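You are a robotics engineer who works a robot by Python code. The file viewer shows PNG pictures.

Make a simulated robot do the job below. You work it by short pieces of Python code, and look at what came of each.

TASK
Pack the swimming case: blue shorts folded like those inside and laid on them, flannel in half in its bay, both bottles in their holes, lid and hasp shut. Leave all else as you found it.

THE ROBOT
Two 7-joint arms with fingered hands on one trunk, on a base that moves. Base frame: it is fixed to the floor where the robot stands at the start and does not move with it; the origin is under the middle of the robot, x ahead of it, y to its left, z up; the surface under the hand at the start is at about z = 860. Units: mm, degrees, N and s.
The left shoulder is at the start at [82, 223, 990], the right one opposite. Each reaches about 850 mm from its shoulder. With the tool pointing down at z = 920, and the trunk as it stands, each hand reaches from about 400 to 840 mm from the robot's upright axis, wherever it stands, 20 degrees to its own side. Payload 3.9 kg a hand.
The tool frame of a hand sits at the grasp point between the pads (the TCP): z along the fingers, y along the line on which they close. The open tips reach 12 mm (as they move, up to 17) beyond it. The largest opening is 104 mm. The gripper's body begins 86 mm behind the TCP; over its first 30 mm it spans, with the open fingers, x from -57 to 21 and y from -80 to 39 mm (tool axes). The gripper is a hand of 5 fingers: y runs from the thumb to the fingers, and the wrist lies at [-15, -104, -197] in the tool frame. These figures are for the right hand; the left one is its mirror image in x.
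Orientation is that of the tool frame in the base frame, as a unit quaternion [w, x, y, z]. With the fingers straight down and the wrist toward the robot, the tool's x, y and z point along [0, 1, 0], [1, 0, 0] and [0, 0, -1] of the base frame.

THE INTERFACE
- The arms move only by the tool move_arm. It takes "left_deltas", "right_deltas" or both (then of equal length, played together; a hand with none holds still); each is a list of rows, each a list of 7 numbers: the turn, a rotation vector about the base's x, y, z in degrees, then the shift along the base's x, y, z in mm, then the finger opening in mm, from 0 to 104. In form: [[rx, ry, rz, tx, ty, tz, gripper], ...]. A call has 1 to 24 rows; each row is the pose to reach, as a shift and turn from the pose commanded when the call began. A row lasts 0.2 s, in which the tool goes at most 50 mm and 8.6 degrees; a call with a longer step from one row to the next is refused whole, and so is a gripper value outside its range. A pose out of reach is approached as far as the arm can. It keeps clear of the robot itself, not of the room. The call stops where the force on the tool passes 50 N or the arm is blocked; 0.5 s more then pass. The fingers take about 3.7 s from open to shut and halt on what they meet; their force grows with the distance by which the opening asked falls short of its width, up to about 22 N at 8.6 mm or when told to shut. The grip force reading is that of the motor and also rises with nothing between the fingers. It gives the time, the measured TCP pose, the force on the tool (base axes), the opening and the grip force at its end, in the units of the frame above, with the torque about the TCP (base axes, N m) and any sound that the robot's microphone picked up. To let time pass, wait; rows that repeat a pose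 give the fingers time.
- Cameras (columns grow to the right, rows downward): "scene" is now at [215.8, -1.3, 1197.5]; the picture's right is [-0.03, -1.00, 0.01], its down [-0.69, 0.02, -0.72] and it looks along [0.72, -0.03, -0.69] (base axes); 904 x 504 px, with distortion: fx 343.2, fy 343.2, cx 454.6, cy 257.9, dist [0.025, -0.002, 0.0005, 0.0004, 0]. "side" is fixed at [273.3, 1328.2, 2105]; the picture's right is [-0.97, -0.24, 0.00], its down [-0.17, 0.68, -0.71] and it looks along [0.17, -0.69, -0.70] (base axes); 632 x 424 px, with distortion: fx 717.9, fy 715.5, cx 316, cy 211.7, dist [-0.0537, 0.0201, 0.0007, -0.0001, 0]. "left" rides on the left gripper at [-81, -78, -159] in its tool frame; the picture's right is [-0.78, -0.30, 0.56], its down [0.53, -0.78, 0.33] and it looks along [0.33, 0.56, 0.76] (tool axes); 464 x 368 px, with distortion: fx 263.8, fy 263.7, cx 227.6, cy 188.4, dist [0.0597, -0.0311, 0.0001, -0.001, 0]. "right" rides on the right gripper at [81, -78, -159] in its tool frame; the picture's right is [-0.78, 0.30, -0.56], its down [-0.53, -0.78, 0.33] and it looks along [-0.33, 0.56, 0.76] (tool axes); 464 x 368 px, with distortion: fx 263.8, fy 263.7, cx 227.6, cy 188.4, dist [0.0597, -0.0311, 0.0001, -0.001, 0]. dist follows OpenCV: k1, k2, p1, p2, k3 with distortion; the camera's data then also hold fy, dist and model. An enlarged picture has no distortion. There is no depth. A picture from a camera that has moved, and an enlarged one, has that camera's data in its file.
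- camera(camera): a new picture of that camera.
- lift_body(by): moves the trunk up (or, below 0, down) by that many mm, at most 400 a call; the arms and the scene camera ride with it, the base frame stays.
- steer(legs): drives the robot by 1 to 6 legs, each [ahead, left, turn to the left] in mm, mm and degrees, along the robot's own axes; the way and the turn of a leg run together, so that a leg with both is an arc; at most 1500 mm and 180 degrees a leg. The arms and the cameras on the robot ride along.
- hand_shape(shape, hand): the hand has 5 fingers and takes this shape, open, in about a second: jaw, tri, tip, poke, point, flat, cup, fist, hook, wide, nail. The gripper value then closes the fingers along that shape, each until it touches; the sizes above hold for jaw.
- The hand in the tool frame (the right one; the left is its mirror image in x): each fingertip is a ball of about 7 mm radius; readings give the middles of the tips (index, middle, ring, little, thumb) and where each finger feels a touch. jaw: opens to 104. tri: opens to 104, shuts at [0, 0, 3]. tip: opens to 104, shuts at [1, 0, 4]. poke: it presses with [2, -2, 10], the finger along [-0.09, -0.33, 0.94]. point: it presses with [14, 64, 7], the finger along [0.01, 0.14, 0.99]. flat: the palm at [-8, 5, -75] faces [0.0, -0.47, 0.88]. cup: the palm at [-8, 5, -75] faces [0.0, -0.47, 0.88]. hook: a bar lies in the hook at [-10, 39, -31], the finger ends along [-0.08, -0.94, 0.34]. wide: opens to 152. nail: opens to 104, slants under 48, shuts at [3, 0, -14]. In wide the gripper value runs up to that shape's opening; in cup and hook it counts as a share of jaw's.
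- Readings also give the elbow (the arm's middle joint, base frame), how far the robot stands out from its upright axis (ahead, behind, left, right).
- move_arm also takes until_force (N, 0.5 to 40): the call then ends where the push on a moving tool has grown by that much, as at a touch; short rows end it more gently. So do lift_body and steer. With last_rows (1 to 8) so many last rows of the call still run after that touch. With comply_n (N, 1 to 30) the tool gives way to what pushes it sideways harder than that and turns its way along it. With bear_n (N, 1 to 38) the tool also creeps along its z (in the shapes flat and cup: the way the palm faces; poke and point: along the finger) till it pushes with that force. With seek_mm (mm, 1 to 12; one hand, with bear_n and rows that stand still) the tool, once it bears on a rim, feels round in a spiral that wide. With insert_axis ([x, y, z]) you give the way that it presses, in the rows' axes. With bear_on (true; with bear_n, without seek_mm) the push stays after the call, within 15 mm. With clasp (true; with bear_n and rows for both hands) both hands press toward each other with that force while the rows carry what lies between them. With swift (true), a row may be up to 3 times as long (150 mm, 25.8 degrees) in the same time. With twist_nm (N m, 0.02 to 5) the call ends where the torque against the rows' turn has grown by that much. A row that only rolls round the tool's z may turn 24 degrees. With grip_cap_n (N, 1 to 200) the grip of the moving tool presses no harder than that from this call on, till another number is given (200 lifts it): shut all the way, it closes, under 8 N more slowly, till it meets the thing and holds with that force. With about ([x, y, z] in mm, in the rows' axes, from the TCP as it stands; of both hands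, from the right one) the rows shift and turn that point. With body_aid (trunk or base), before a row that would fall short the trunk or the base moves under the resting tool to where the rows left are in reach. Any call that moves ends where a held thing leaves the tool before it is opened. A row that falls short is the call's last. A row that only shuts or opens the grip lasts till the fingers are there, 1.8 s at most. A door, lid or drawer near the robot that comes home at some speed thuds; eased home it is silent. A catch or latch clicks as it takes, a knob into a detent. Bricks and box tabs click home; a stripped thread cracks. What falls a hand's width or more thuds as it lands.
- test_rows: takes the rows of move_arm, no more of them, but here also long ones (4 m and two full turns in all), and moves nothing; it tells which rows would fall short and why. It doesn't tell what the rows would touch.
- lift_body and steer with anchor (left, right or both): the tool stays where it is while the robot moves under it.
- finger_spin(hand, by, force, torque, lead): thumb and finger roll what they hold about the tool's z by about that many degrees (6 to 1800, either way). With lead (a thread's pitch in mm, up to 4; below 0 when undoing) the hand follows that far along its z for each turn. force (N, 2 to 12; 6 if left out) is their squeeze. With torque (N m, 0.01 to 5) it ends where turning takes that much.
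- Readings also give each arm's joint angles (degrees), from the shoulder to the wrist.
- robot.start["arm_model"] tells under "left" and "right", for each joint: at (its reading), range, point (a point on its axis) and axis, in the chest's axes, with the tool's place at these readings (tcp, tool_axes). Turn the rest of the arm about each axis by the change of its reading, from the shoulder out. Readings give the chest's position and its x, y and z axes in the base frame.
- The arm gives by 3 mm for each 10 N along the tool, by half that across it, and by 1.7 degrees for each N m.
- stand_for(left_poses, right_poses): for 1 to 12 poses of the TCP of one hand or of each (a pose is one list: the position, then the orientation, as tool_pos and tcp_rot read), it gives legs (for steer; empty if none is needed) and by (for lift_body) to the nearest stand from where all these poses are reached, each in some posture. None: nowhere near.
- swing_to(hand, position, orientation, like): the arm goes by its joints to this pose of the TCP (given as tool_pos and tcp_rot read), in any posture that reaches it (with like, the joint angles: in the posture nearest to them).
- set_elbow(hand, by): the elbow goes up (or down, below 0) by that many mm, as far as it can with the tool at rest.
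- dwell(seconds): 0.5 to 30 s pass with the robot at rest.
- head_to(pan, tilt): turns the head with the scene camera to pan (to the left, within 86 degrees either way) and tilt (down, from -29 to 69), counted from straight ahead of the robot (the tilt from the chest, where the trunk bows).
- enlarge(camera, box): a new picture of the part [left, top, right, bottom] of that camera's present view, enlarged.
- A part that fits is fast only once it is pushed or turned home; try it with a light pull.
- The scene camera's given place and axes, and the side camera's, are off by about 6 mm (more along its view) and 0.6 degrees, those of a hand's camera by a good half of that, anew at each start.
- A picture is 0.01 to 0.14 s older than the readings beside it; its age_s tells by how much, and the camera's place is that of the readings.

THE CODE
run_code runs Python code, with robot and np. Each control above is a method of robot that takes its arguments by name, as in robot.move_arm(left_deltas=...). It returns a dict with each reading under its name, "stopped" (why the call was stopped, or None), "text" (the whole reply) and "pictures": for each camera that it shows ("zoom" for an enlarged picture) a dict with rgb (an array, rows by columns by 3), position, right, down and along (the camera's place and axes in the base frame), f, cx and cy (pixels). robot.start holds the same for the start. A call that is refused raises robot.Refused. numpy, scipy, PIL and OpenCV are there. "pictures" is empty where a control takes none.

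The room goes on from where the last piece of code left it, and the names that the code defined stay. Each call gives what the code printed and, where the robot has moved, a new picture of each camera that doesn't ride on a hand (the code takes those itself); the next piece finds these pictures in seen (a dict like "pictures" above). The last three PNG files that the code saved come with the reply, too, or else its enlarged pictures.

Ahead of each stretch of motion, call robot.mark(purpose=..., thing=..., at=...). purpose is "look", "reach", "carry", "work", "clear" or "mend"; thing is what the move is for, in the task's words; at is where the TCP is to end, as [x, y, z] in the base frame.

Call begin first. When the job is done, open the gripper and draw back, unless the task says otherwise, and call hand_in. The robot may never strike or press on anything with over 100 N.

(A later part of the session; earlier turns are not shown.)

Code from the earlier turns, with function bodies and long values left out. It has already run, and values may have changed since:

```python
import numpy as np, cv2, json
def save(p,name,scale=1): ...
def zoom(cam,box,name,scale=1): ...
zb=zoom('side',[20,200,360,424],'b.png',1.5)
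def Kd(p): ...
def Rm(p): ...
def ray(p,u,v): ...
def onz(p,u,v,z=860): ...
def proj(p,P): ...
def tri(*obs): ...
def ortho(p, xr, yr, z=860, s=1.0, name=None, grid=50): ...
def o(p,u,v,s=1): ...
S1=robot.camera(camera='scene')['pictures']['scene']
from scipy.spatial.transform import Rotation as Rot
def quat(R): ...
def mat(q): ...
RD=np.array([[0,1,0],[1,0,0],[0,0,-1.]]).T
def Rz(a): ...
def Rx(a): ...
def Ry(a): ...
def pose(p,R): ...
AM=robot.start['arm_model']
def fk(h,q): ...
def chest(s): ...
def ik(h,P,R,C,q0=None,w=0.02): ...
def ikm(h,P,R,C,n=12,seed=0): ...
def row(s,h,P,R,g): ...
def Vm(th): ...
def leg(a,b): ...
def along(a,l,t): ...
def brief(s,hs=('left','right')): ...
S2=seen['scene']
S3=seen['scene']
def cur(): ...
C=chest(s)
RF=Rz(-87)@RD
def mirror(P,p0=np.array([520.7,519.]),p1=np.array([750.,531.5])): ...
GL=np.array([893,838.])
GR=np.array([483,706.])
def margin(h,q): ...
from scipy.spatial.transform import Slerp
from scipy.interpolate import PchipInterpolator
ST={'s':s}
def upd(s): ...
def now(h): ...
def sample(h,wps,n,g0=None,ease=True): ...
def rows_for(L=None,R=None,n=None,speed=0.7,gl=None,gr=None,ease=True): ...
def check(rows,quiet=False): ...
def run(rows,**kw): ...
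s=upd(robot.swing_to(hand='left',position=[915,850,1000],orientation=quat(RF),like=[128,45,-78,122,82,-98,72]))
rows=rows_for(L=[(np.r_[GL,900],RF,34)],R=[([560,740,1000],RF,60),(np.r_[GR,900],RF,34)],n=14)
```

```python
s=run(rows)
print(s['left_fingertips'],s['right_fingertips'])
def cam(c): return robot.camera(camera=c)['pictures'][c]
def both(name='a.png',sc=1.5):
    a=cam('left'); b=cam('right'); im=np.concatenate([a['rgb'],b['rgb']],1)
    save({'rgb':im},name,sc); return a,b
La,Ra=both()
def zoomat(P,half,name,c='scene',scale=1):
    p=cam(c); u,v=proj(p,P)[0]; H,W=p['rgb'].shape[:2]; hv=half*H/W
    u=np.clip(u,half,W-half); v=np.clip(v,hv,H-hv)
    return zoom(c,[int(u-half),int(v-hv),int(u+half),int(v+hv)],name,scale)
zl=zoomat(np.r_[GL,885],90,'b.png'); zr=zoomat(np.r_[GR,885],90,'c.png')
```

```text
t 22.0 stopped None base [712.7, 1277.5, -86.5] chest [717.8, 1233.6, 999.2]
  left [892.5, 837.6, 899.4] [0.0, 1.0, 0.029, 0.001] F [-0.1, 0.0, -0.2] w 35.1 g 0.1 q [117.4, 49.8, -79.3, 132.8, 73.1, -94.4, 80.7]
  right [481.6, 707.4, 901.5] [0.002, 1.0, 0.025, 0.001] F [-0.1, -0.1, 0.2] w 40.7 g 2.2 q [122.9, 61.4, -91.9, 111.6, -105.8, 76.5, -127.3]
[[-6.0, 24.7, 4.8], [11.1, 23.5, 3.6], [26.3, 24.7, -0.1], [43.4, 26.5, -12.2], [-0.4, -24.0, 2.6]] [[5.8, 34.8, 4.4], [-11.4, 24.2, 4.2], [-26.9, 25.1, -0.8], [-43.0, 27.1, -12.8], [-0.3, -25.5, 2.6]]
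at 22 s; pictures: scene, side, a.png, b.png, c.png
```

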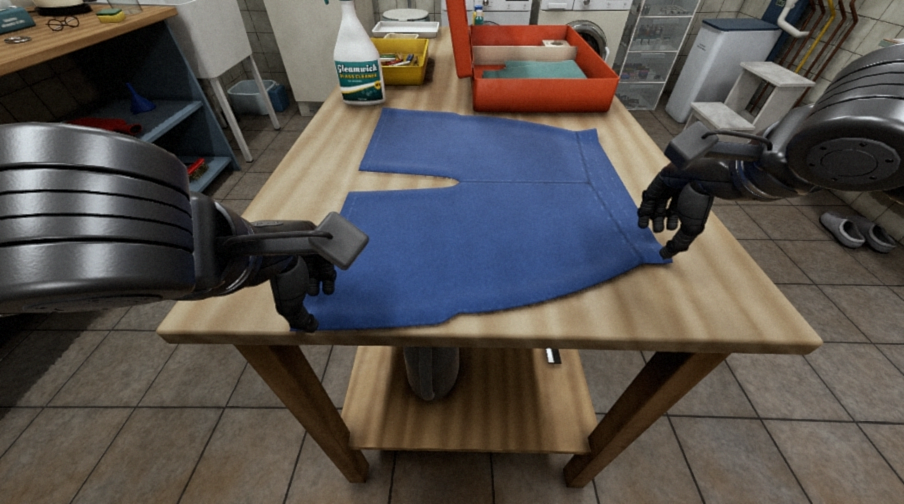

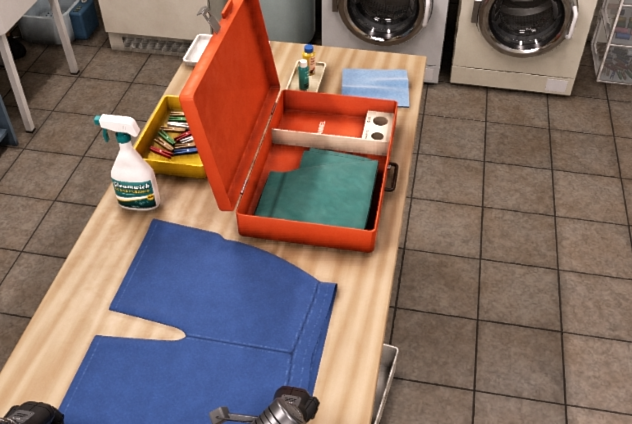

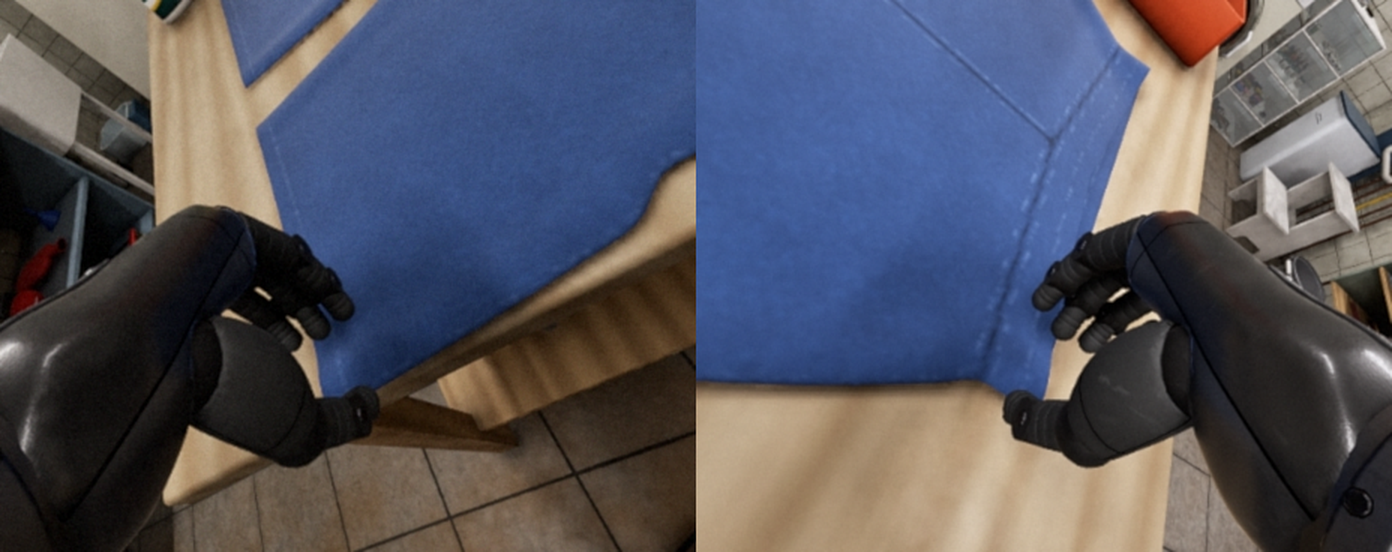

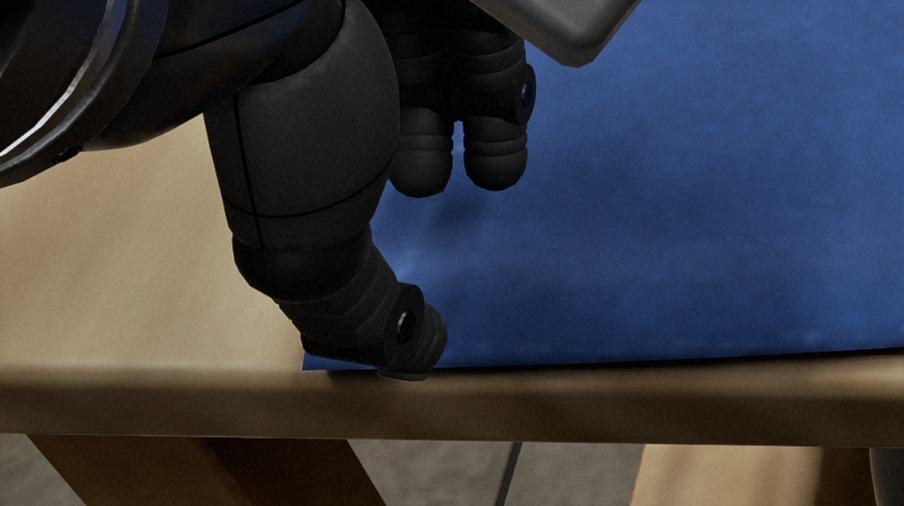

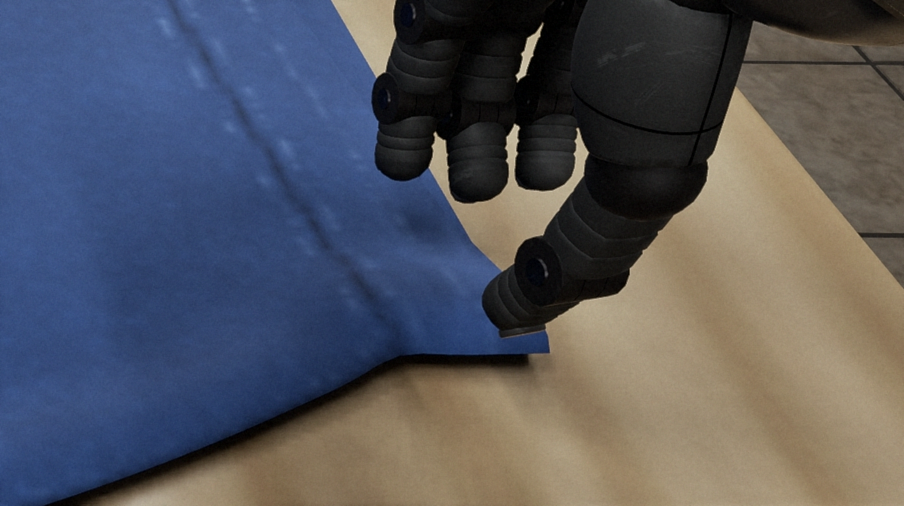

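```python
print(s['text'])
print('L hem corner',tri(o(La,324,396,1.5),o(zl,303,370)))
print('R waist notch',tri(o(Ra,985-696,381,1.5),o(zr,400,355)))
print('R waist corner',onz(*o(zr,549,352),z=868).round(1))
ortho(La,(820,980),(760,900),868,4,'a.png',grid=20); ortho(Ra,(420,580),(630,770),868,4,'b.png',grid=20); None
```

```text
time: 22.0
left_tool_pos: [892.5, 837.6, 899.4]
left_tcp_rot: [0.0, 1.0, 0.029, 0.001]
left_contact_force: [-0.1, 0.0, -0.2]
left_wrist_torque: [-0.01, -0.02, 0.01]
left_width: 35.1
left_grasp_force: 0.1
left_shape: jaw
left_fingertips: [[-6.0, 24.7, 4.8], [11.1, 23.5, 3.6], [26.3, 24.7, -0.1], [43.4, 26.5, -12.2], [-0.4, -24.0, 2.6]]
left_joint angles: [117.4, 49.8, -79.3, 132.8, 73.1, -94.4, 80.7]
left_elbow: [1193.0, 1006.0, 1044.0]
right_tool_pos: [481.6, 707.4, 901.5]
right_tcp_rot: [0.002, 1.0, 0.025, 0.001]
right_contact_force: [-0.1, -0.1, 0.2]
right_wrist_torque: [0.02, 0.0, 0.01]
right_width: 40.7
right_grasp_force: 2.2
right_shape: jaw
right_fingertips: [[5.8, 34.8, 4.4], [-11.4, 24.2, 4.2], [-26.9, 25.1, -0.8], [-43.0, 27.1, -12.8], [-0.3, -25.5, 2.6]]
right_joint angles: [122.9, 61.4, -91.9, 111.6, -105.8, 76.5, -127.3]
right_elbow: [230.0, 1002.0, 1044.0]
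left joints allow a turn about the tool's z of: [230.0, -130.0]
right joints allow a turn about the tool's z of: [170.0, -30.0]
trunk travel left (down, up): [-123.0, 268.0]
robot x, y, heading: [712.7, 1277.5, -86.5]
stands out: [620.0, 440.0, 530.0, 570.0]
chest position: [717.8, 1233.6, 999.2]
chest axes: [[0.0587, -0.9652, -0.2548], [0.9982, 0.0606, 0.0004], [0.015, -0.2543, 0.967]]
head pan, tilt: [0.0, 30.0]
L hem corner (array([968.7, 815.3, 802. ]), [4.2, 4.2])
R waist notch (array([483.1, 709.7, 850.2]), [3.0, 3.0])
R waist corner [459.  723.7 868. ]
at 22 s; pictures: a.png, b.png
```

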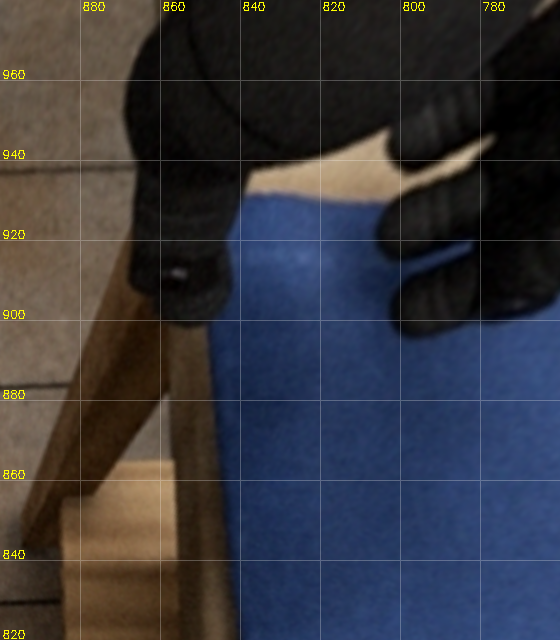

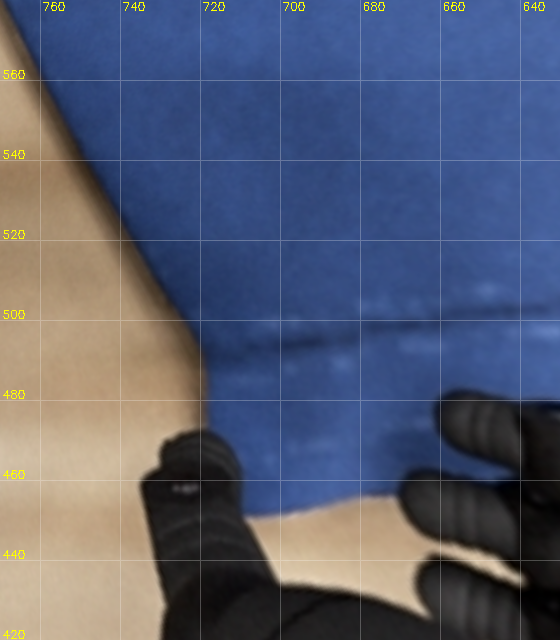

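```python
robot.mark(purpose='reach',thing='blue shorts',at=[892,836,872])
Lr=[[0,0,0,0,-1,-12,34],[0,0,0,0,-2,-21,34]]+[[0,0,0,0,-2,-21,34]]*4
Rr=[[0,0,0,1,0,-13,34],[0,0,0,2,-1,-23,34]]+[[0,0,0,2,-1,-23,34]]*4
s=run(dict(left_deltas=Lr,right_deltas=Rr),bear_n=4)
print([l for l in s['text'].split('\n') if 'finger' in l or 'touch' in l or 'bear' in l])
La,Ra=both('a.png')
```

```text
t 23.9 stopped None base [712.7, 1277.5, -86.5] chest [718.0, 1234.6, 999.3]
  left [892.8, 835.7, 873.2] [0.003, 1.0, 0.03, 0.0] F [0.5, -0.2, 4.5] w 35.1 g 0.0 q [113.9, 50.3, -81.4, 134.3, 68.0, -92.7, 82.0]
  right [483.7, 705.5, 873.3] [0.003, 1.0, 0.026, 0.001] F [0.0, 0.8, 4.2] w 35.1 g 0.1 q [119.6, 61.9, -93.1, 112.9, -109.6, 73.5, -125.3]
['left_fingertips: [[-6.3, 23.7, 4.2], [11.1, 23.5, 3.6], [26.3, 24.7, -0.1], [43.4, 26.5, -12.2], [0.4, -24.7, 2.9]]', 'right_fingertips: [[5.9, 24.0, 4.1], [-10.4, 22.7, 3.9], [-26.9, 25.1, -0.8], [-43.0, 27.1, -12.8], [-0.3, -25.5, 2.6]]']
at 24 s; pictures: scene, side, a.png
```

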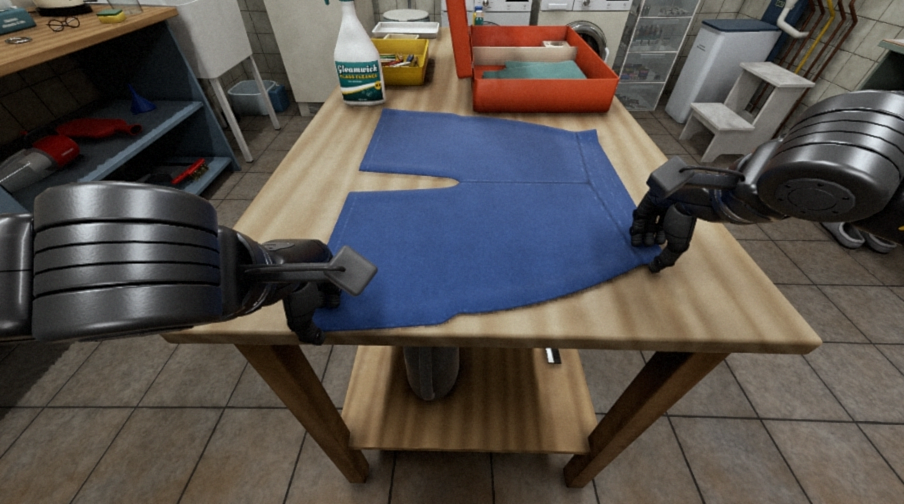

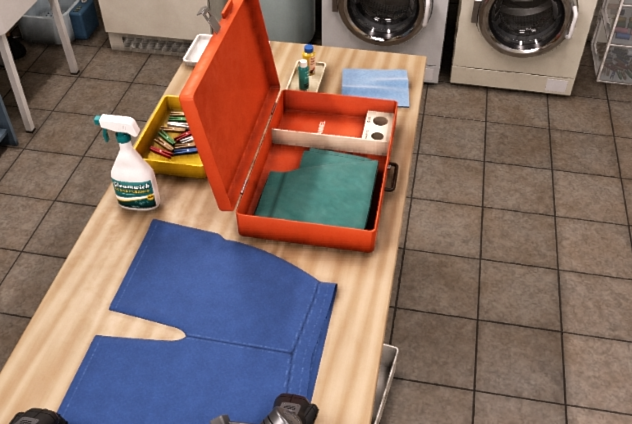

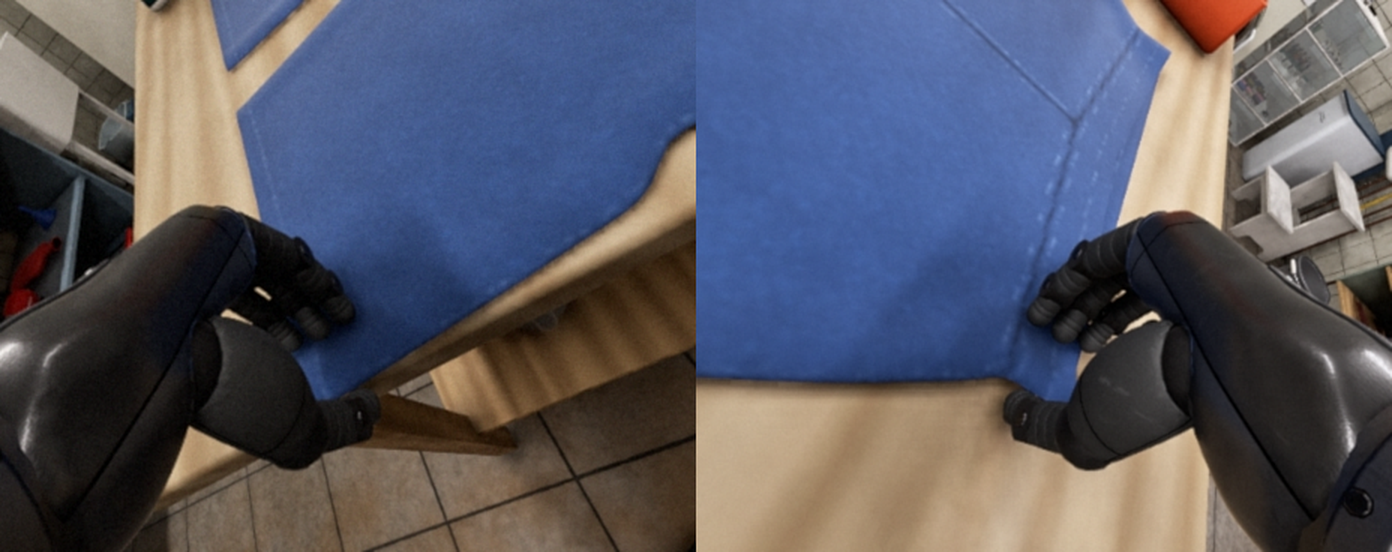

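```python
z7=lambda g:[0,0,0,0,0,0,g]
s=run(dict(left_deltas=[z7(0)]*2,right_deltas=[z7(0)]*2),bear_n=4)
def extra(s): print([l for l in s['text'].split('\n') if any(k in l for k in ('finger','touch','bear','sound','held','hear'))])
extra(s)
La,Ra=both('a.png')
zl=zoomat(now('left')[0],70,'b.png'); zr=zoomat(now('right')[0],70,'c.png')
```

```text
t 29.3 stopped None base [712.7, 1277.5, -86.5] chest [717.6, 1234.3, 999.2]
  left [892.5, 835.7, 873.0] [0.001, 1.0, 0.029, 0.0] F [-1.4, 0.1, 3.0] w 0.0 g 21.6 q [113.8, 50.4, -81.3, 134.2, 68.3, -92.6, 81.8]
  right [483.5, 706.2, 873.4] [0.003, 1.0, 0.025, 0.001] F [-0.1, 0.6, 3.7] w 0.0 g 22.1 q [119.6, 61.9, -93.0, 113.0, -109.4, 73.8, -125.3]
['left_fingertips: [[-6.0, 2.8, 4.2], [12.9, -0.5, 2.8], [27.0, 0.1, 0.1], [43.1, 2.3, -13.6], [1.8, 0.2, 2.6]]', 'right_fingertips: [[4.7, 2.4, 4.3], [-10.9, 0.2, 3.0], [-26.8, 0.1, 0.8], [-43.1, 1.3, -12.2], [-1.1, -1.6, 1.6]]']
at 34 s; pictures: scene, side, a.png, b.png, c.png
```

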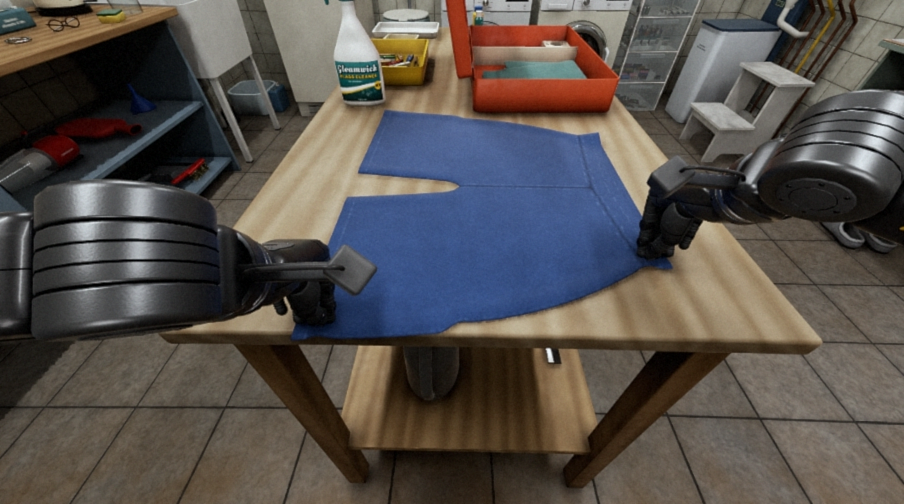

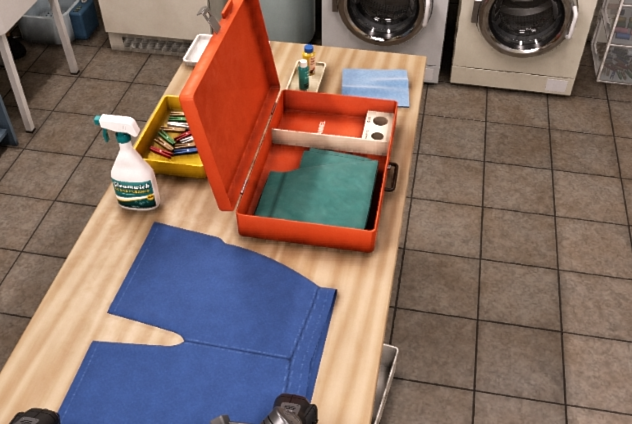

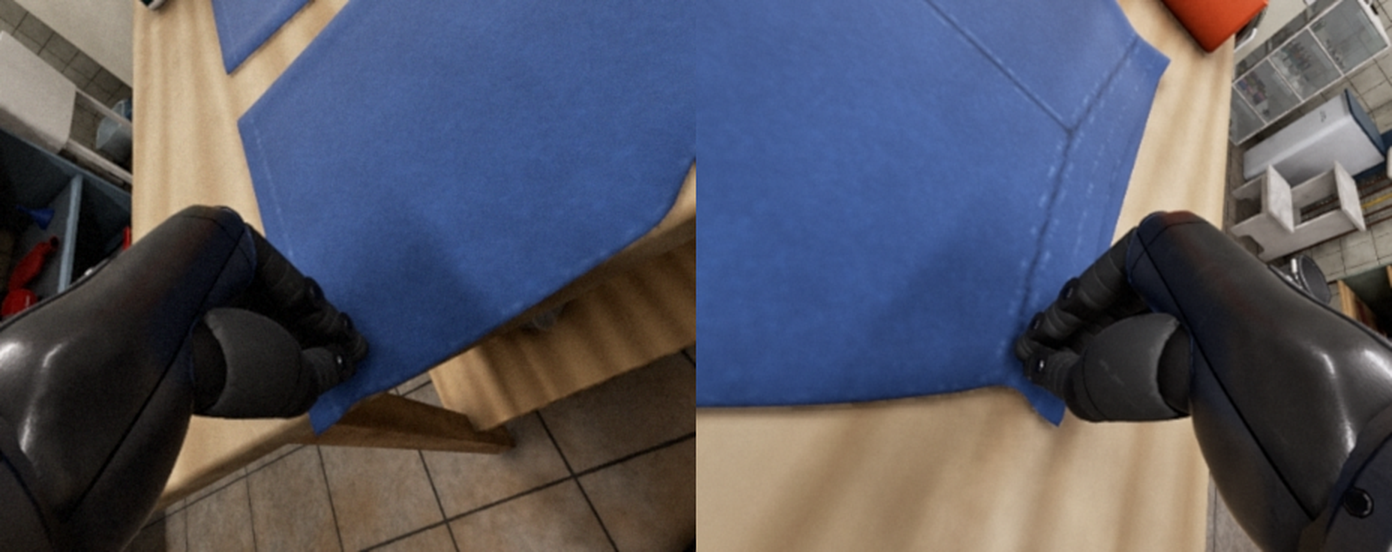

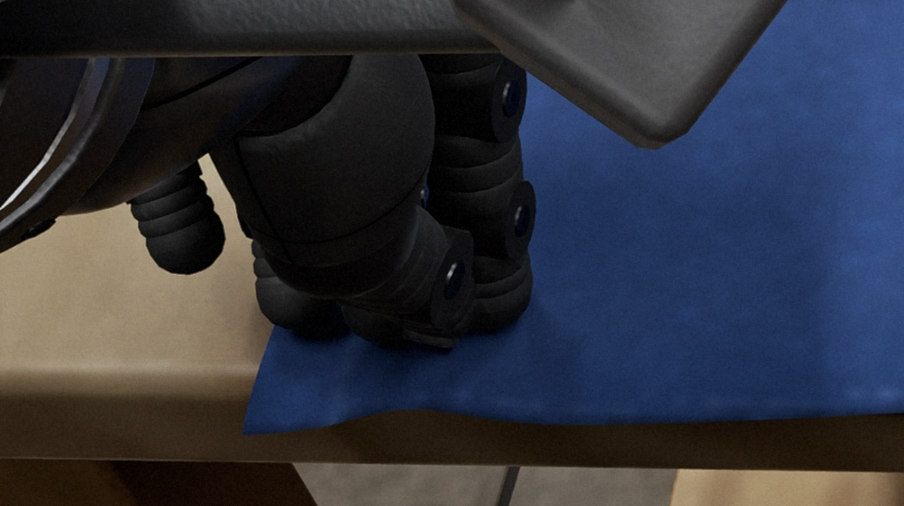

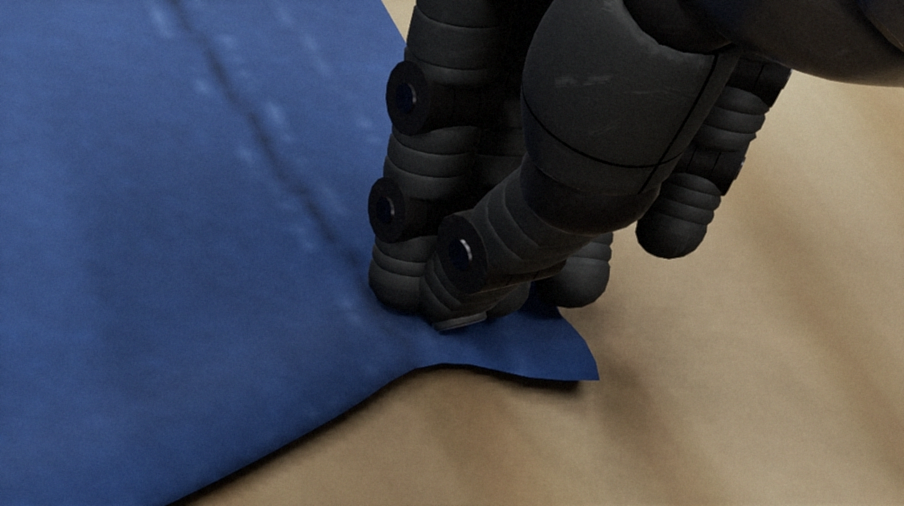

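```python
robot.mark(purpose='work',thing='blue shorts',at=[920,262,878])
up=[[0,0,0,0,-1,8,0],[0,0,0,0,-4,22,0],[0,0,0,0.5,-10,42,0],[0,0,0,1,-18,60,0]]
s=run(dict(left_deltas=up,right_deltas=up)); extra(s)
La,Ra=both('a.png')
zl=zoomat(now('left')[0]-[0,0,20],100,'b.png'); zr=zoomat(now('right')[0]-[0,0,20],100,'c.png')
```

```text
t 36.4 stopped None base [712.7, 1277.5, -86.5] chest [717.8, 1233.5, 999.2]
  left [893.6, 818.2, 931.8] [0.0, 1.0, 0.029, 0.0] F [0.0, 0.1, -0.3] w 0.0 g 2.8 q [119.2, 47.9, -76.2, 126.5, 75.9, -96.1, 75.9]
  right [484.9, 688.2, 932.0] [0.002, 1.0, 0.025, 0.001] F [-0.2, 0.3, 0.0] w 0.0 g 3.3 q [124.0, 57.7, -89.1, 105.2, -103.4, 79.1, -130.8]
['left_fingertips: [[-6.7, 3.4, 3.4], [11.2, 2.9, 4.2], [26.6, 4.8, 1.3], [42.0, 6.1, -12.8], [1.1, -4.2, 2.1]]', 'right_fingertips: [[8.2, 3.6, 3.2], [-10.5, 1.7, 3.2], [-26.7, 3.6, 1.1], [-42.9, 4.4, -11.9], [-0.1, -1.9, 2.6]]']
at 36 s; pictures: scene, side, a.png, b.png, c.png
```

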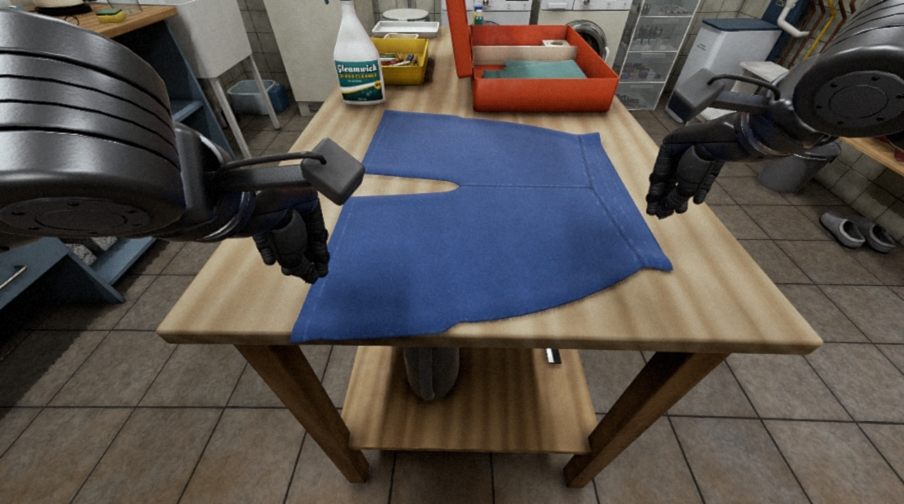

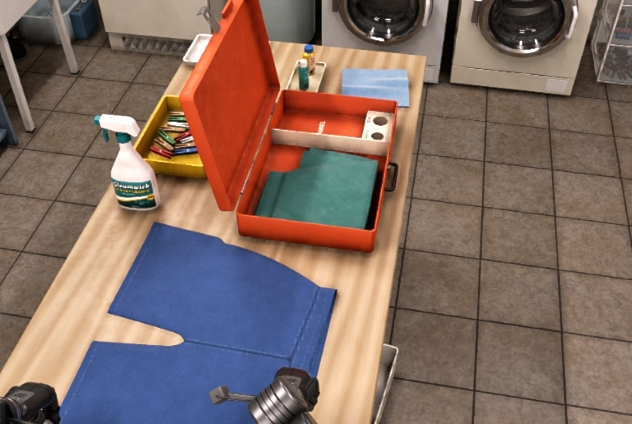

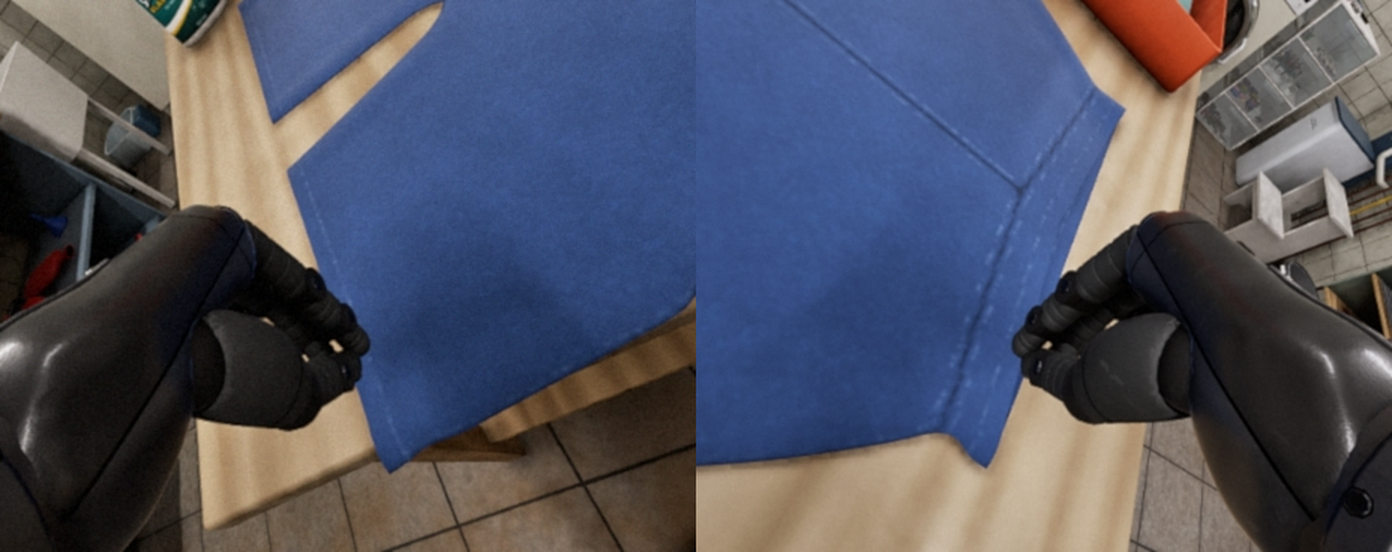

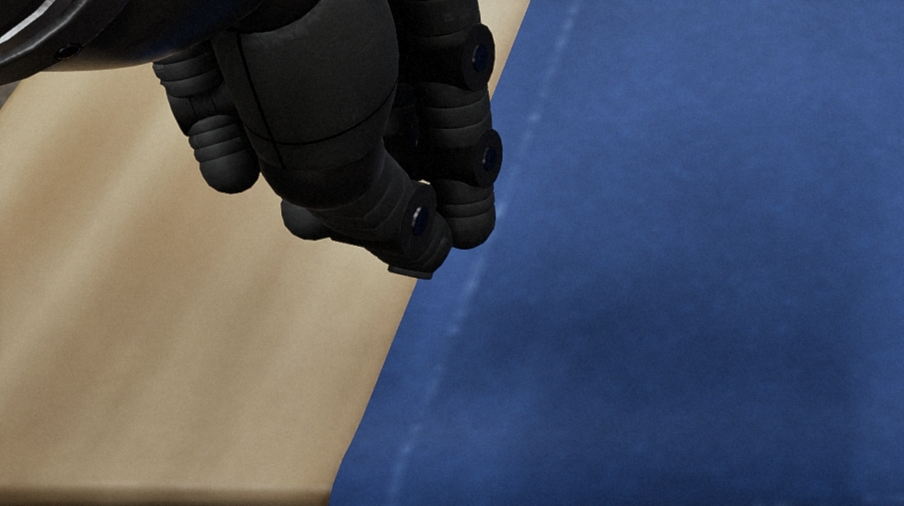

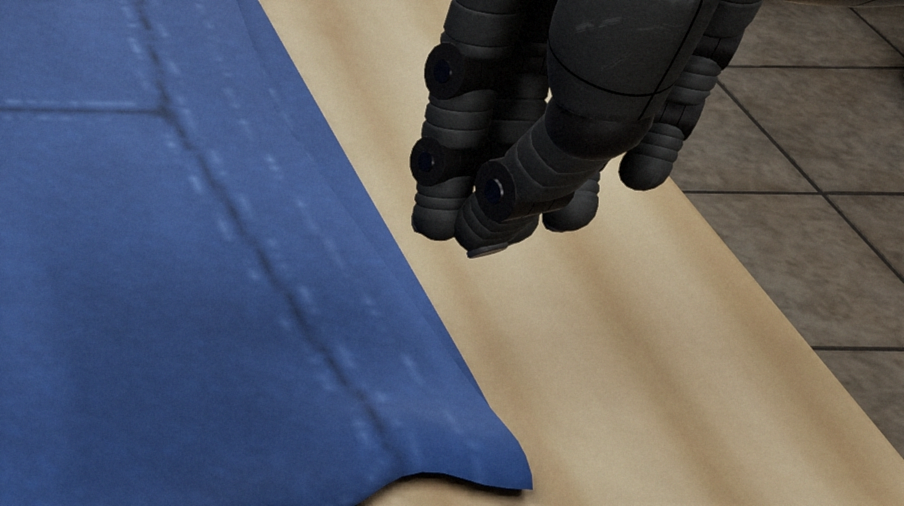

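```python
S4=seen['scene']
ortho(S4,(400,1000),(600,900),865,2.5,'a.png',grid=20)
ortho(Ra,(420,580),(640,790),866,4,'b.png',grid=20)
ortho(La,(800,980),(760,920),864,4,'c.png',grid=20)
print(list(s.keys()))
```

```text
['stopped', 'text', 'time', 'left_tool_pos', 'left_tcp_rot', 'left_contact_force', 'left_wrist_torque', 'left_width', 'left_grasp_force', 'left_shape', 'left_fingertips', 'left_joint angles', 'left_elbow', 'right_tool_pos', 'right_tcp_rot', 'right_contact_force', 'right_wrist_torque', 'right_width', 'right_grasp_force', 'right_shape', 'right_fingertips', 'right_joint angles', 'right_elbow', "left joints allow a turn about the tool's z of", "right joints allow a turn about the tool's z of", 'trunk travel left (down, up)', 'robot x, y, heading', 'stands out', 'chest position', 'chest axes', 'head pan, tilt', 'pictures']
at 36 s; pictures: a.png, b.png, c.png
```

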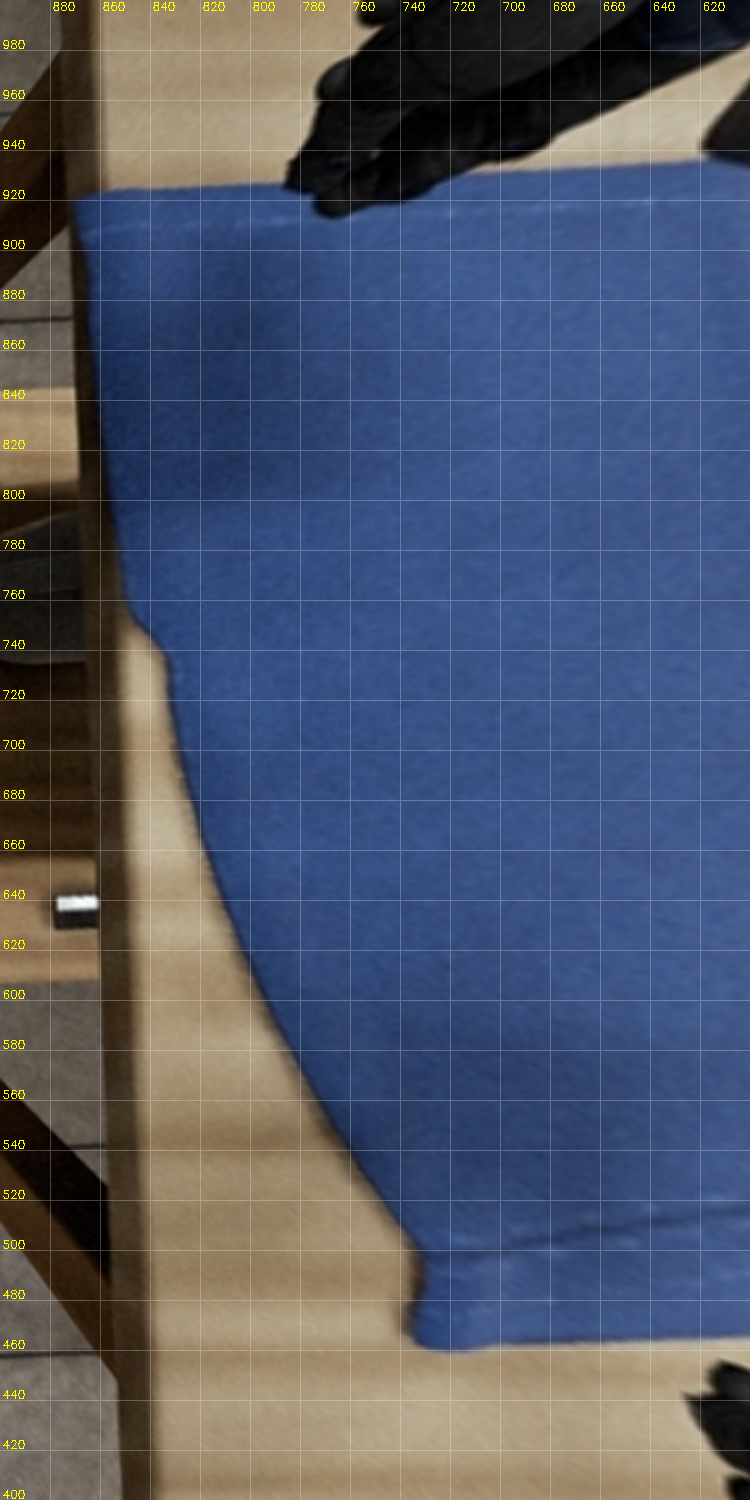

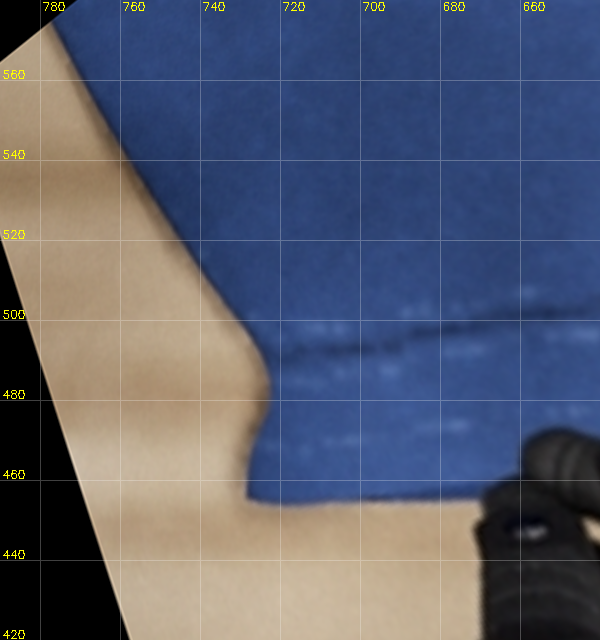

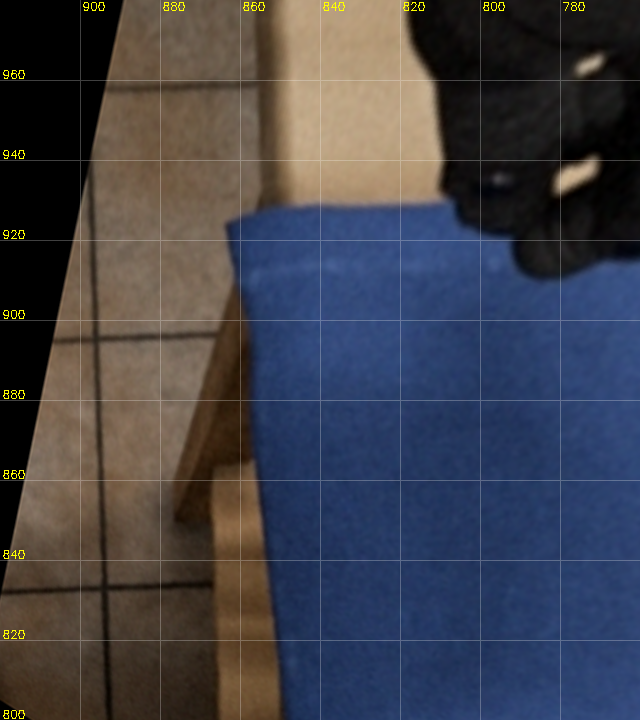

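```python
robot.mark(purpose='mend',thing='blue shorts',at=[486,701,872])
def TR(yaw,tilt,roll=0): # tilt>0: fingers point forward, thumb side lower
    return Rz(yaw)@Ry(-tilt)@Rx(roll)@RD
R5=TR(-87,5); print(R5.round(2))
rows=rows_for(R=[([485,697,905],R5,40),([486,701,880],R5,46)],n=8,gr=10)
s=run(rows)
s=run(dict(right_deltas=[[0,0,0,0,0,-4,46]]*6),bear_n=6)
print(s['text'])
Ra=cam('right'); save(Ra,'a.png',2); zr=zoomat(now('right')[0],70,'c.png')
```

```text
[[ 1.    0.05  0.  ]
 [ 0.05 -0.99 -0.09]
 [ 0.    0.09 -1.  ]]
t 38.5 stopped None base [712.7, 1277.5, -86.5] chest [717.8, 1233.6, 999.2]
  right [485.6, 700.7, 879.6] [0.039, 0.999, 0.026, 0.002] F [-0.1, 0.3, -0.1] w 43.7 g 0.0 q [118.0, 62.8, -91.1, 115.2, -113.8, 72.5, -123.3]
t 40.1 stopped None base [712.7, 1277.5, -86.5] chest [717.9, 1234.3, 999.2]
  right [486.1, 700.8, 873.9] [0.038, 0.999, 0.026, 0.003] F [-1.1, 0.3, 7.0] w 45.5 g 0.1 q [117.3, 62.9, -91.2, 115.2, -114.4, 71.9, -123.1]
time: 40.1
left_tool_pos: [893.9, 818.4, 931.2]
left_tcp_rot: [0.0, 1.0, 0.029, 0.0]
left_contact_force: [0.0, 0.1, -0.1]
left_mean force: [0.04, 0.09, -0.26]
left_wrist_torque: [-0.02, 0.0, 0.0]
left_width: 0.0
left_grasp_force: 3.2
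left_shape: jaw
left_fingertips: [[-6.7, 3.4, 3.4], [12.2, 2.7, 4.5], [26.6, 4.8, 1.3], [42.0, 6.1, -12.8], [1.6, -3.0, 2.2]]
left_joint angles: [119.0, 47.9, -76.3, 126.4, 75.8, -96.0, 75.8]
left_elbow: [1186.0, 1000.0, 1053.0]
right_tool_pos: [486.1, 700.8, 873.9]
right_tcp_rot: [0.038, 0.999, 0.026, 0.003]
right_contact_force: [-1.1, 0.3, 7.0]
right_mean force: [-0.81, 0.55, 6.11]
right_wrist_torque: [0.24, -0.05, 0.05]
right_width: 45.5
right_grasp_force: 0.1
right_shape: jaw
right_fingertips: [[6.2, 30.2, 4.0], [-11.3, 29.2, 4.0], [-26.5, 29.6, -0.1], [-42.4, 32.3, -12.1], [-0.1, -31.6, 3.3]]
right_touch: [-, -, -, -, [3.2, -35.5, 11.8]]
right_joint angles: [117.3, 62.9, -91.2, 115.2, -114.4, 71.9, -123.1]
right_elbow: [226.0, 1004.0, 1026.0]
right joints allow a turn about the tool's z of: [320.0, -30.0]
trunk travel left (down, up): [-123.0, 268.0]
robot x, y, heading: [712.7, 1277.5, -86.5]
stands out: [630.0, 440.0, 520.0, 570.0]
chest position: [717.9, 1234.3, 999.2]
chest axes: [[0.0586, -0.9654, -0.2541], [0.9982, 0.0606, 0.0002], [0.0151, -0.2536, 0.9672]]
head pan, tilt: [0.0, 30.0]
at 40 s; pictures: scene, side, a.png, c.png
```

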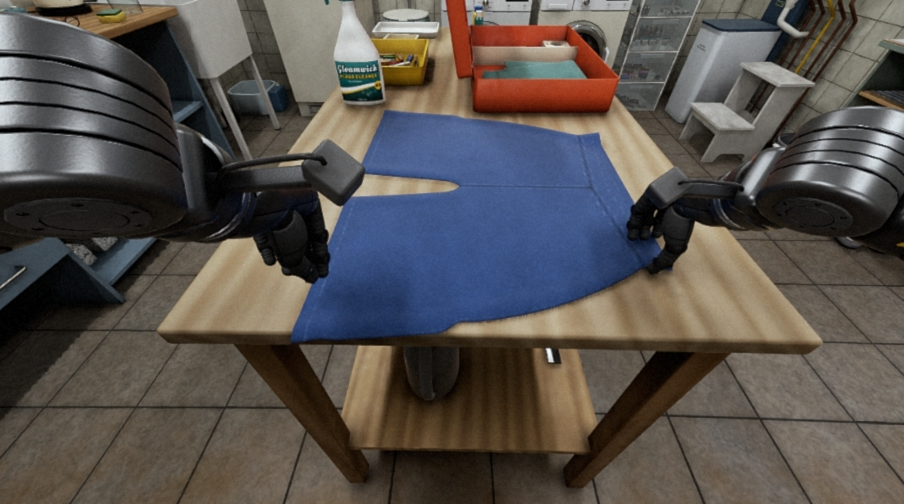

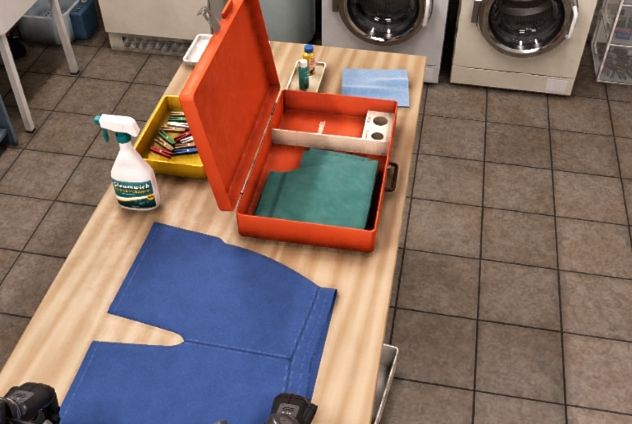

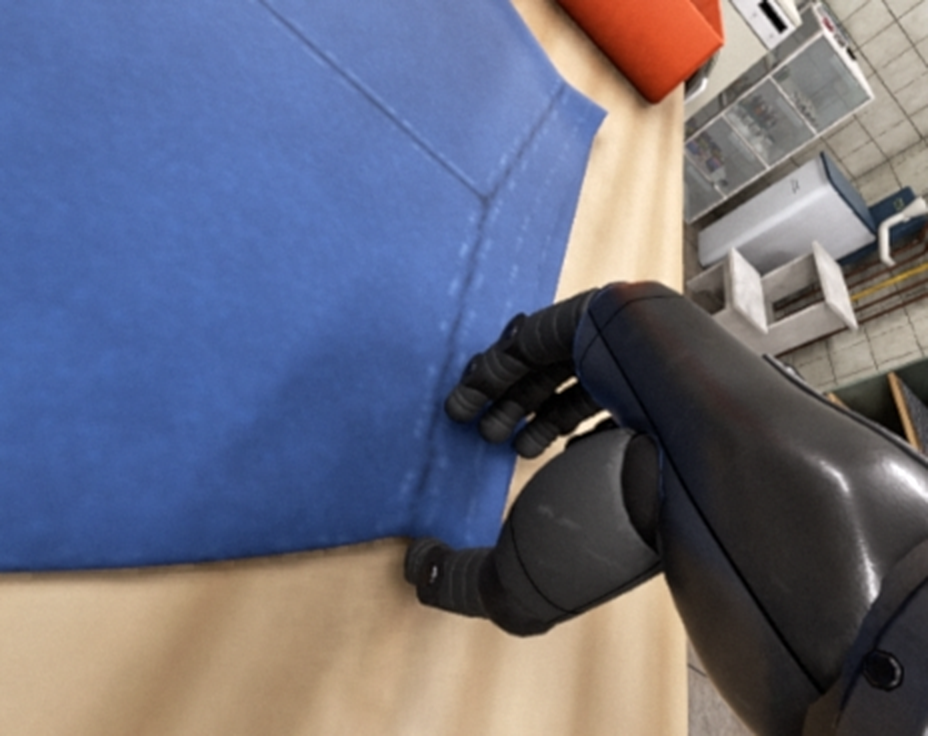

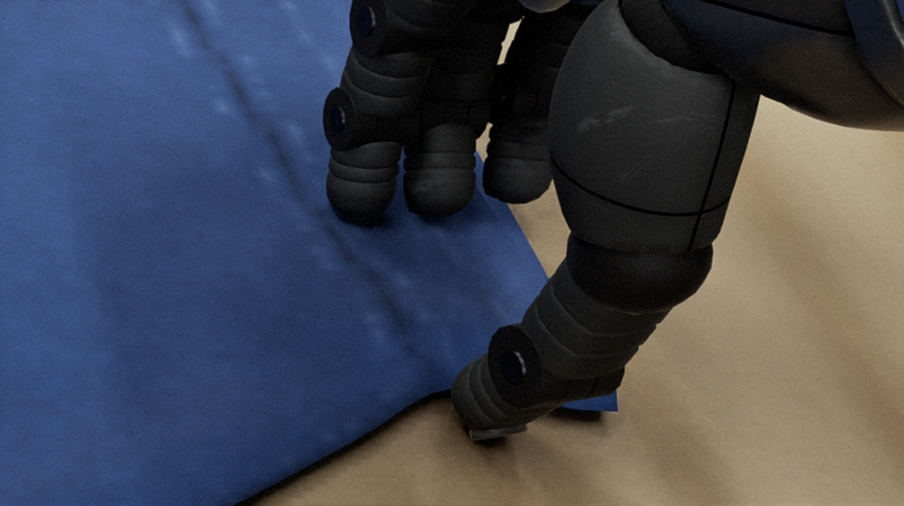

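```python
def tiltrow(yaw,d,g,shift=(0,0,0)):
    ax=Rz(yaw)@np.array([0,-1.,0]); return list(ax*d)+list(shift)+[g]
def feel(s,h):
    R=mat(s[h+'_tcp_rot']); 
    print('   tilt',round(np.degrees(np.arcsin(R[2,1])),1),'T',s[h+'_wrist_torque'],'Ttool',(R.T@np.array(s[h+'_wrist_torque'])).round(2),'meanF',s.get(h+'_mean force'),'touch',s.get(h+'_touch'),'\n   tips',s[h+'_fingertips'])
s=run(dict(right_deltas=[tiltrow(-87,-1.5,46,(0,0,-0.8))]+[tiltrow(-87,-3,46,(0,0,-1.6))]*4),bear_n=7); feel(s,'right')
```

```text
t 41.6 stopped None base [712.7, 1277.5, -86.5] chest [717.9, 1234.5, 999.3]
  right [485.8, 699.8, 872.8] [0.018, 0.999, 0.028, 0.001] F [-0.8, 0.8, 7.1] w 45.9 g 0.0 q [117.4, 61.8, -91.1, 113.1, -111.8, 72.9, -125.1]
   tilt 2.1 T [0.07, -0.02, 0.04] Ttool [ 0.07  0.03 -0.04] meanF [-0.95, 0.37, 5.84] touch [None, None, None, None, [3.8, -34.8, 12.4]] 
   tips [[6.2, 30.2, 4.0], [-11.3, 29.2, 4.0], [-26.5, 29.6, -0.1], [-42.4, 32.3, -12.1], [-0.1, -31.6, 3.3]]
at 42 s; pictures: scene, side
```

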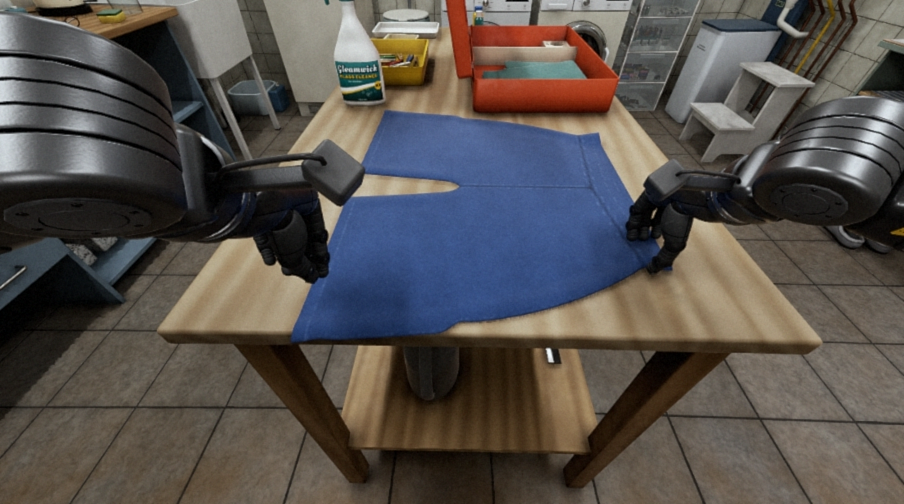

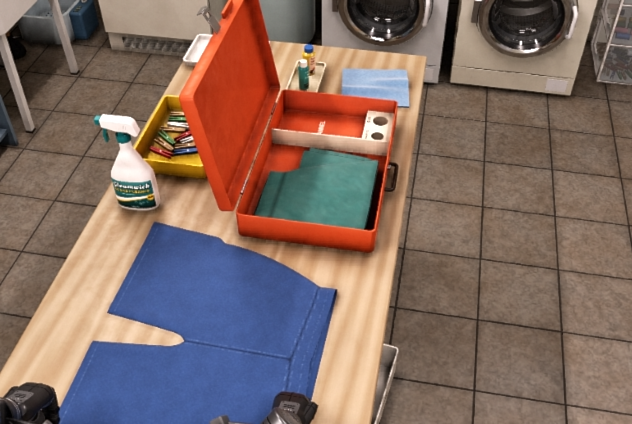

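```python
s=run(dict(right_deltas=[tiltrow(-87,0.3*i,46-5*i) for i in range(1,6)]),bear_n=7); feel(s,'right')
Ra=cam('right'); za_=zoomat(now('right')[0],90,'a.png',c='right',scale=2); zr=zoomat(now('right')[0],60,'c.png')
```

```text
t 43.2 stopped None base [712.7, 1277.4, -86.5] chest [718.1, 1234.1, 999.3]
  right [486.9, 699.2, 871.9] [0.032, 0.999, 0.029, 0.003] F [0.2, -2.3, 6.7] w 17.8 g 4.1 q [116.9, 62.5, -91.1, 114.4, -113.6, 71.8, -123.9]
   tilt 3.7 T [-0.16, -0.04, 0.02] Ttool [-0.16  0.03 -0.02] meanF None touch None 
   tips [[6.1, 14.1, 3.7], [-9.9, 14.2, 3.3], [-26.0, 12.2, -0.8], [-43.4, 15.0, -11.8], [1.5, -7.0, 0.1]]
at 44 s; pictures: scene, side, a.png, c.png
```

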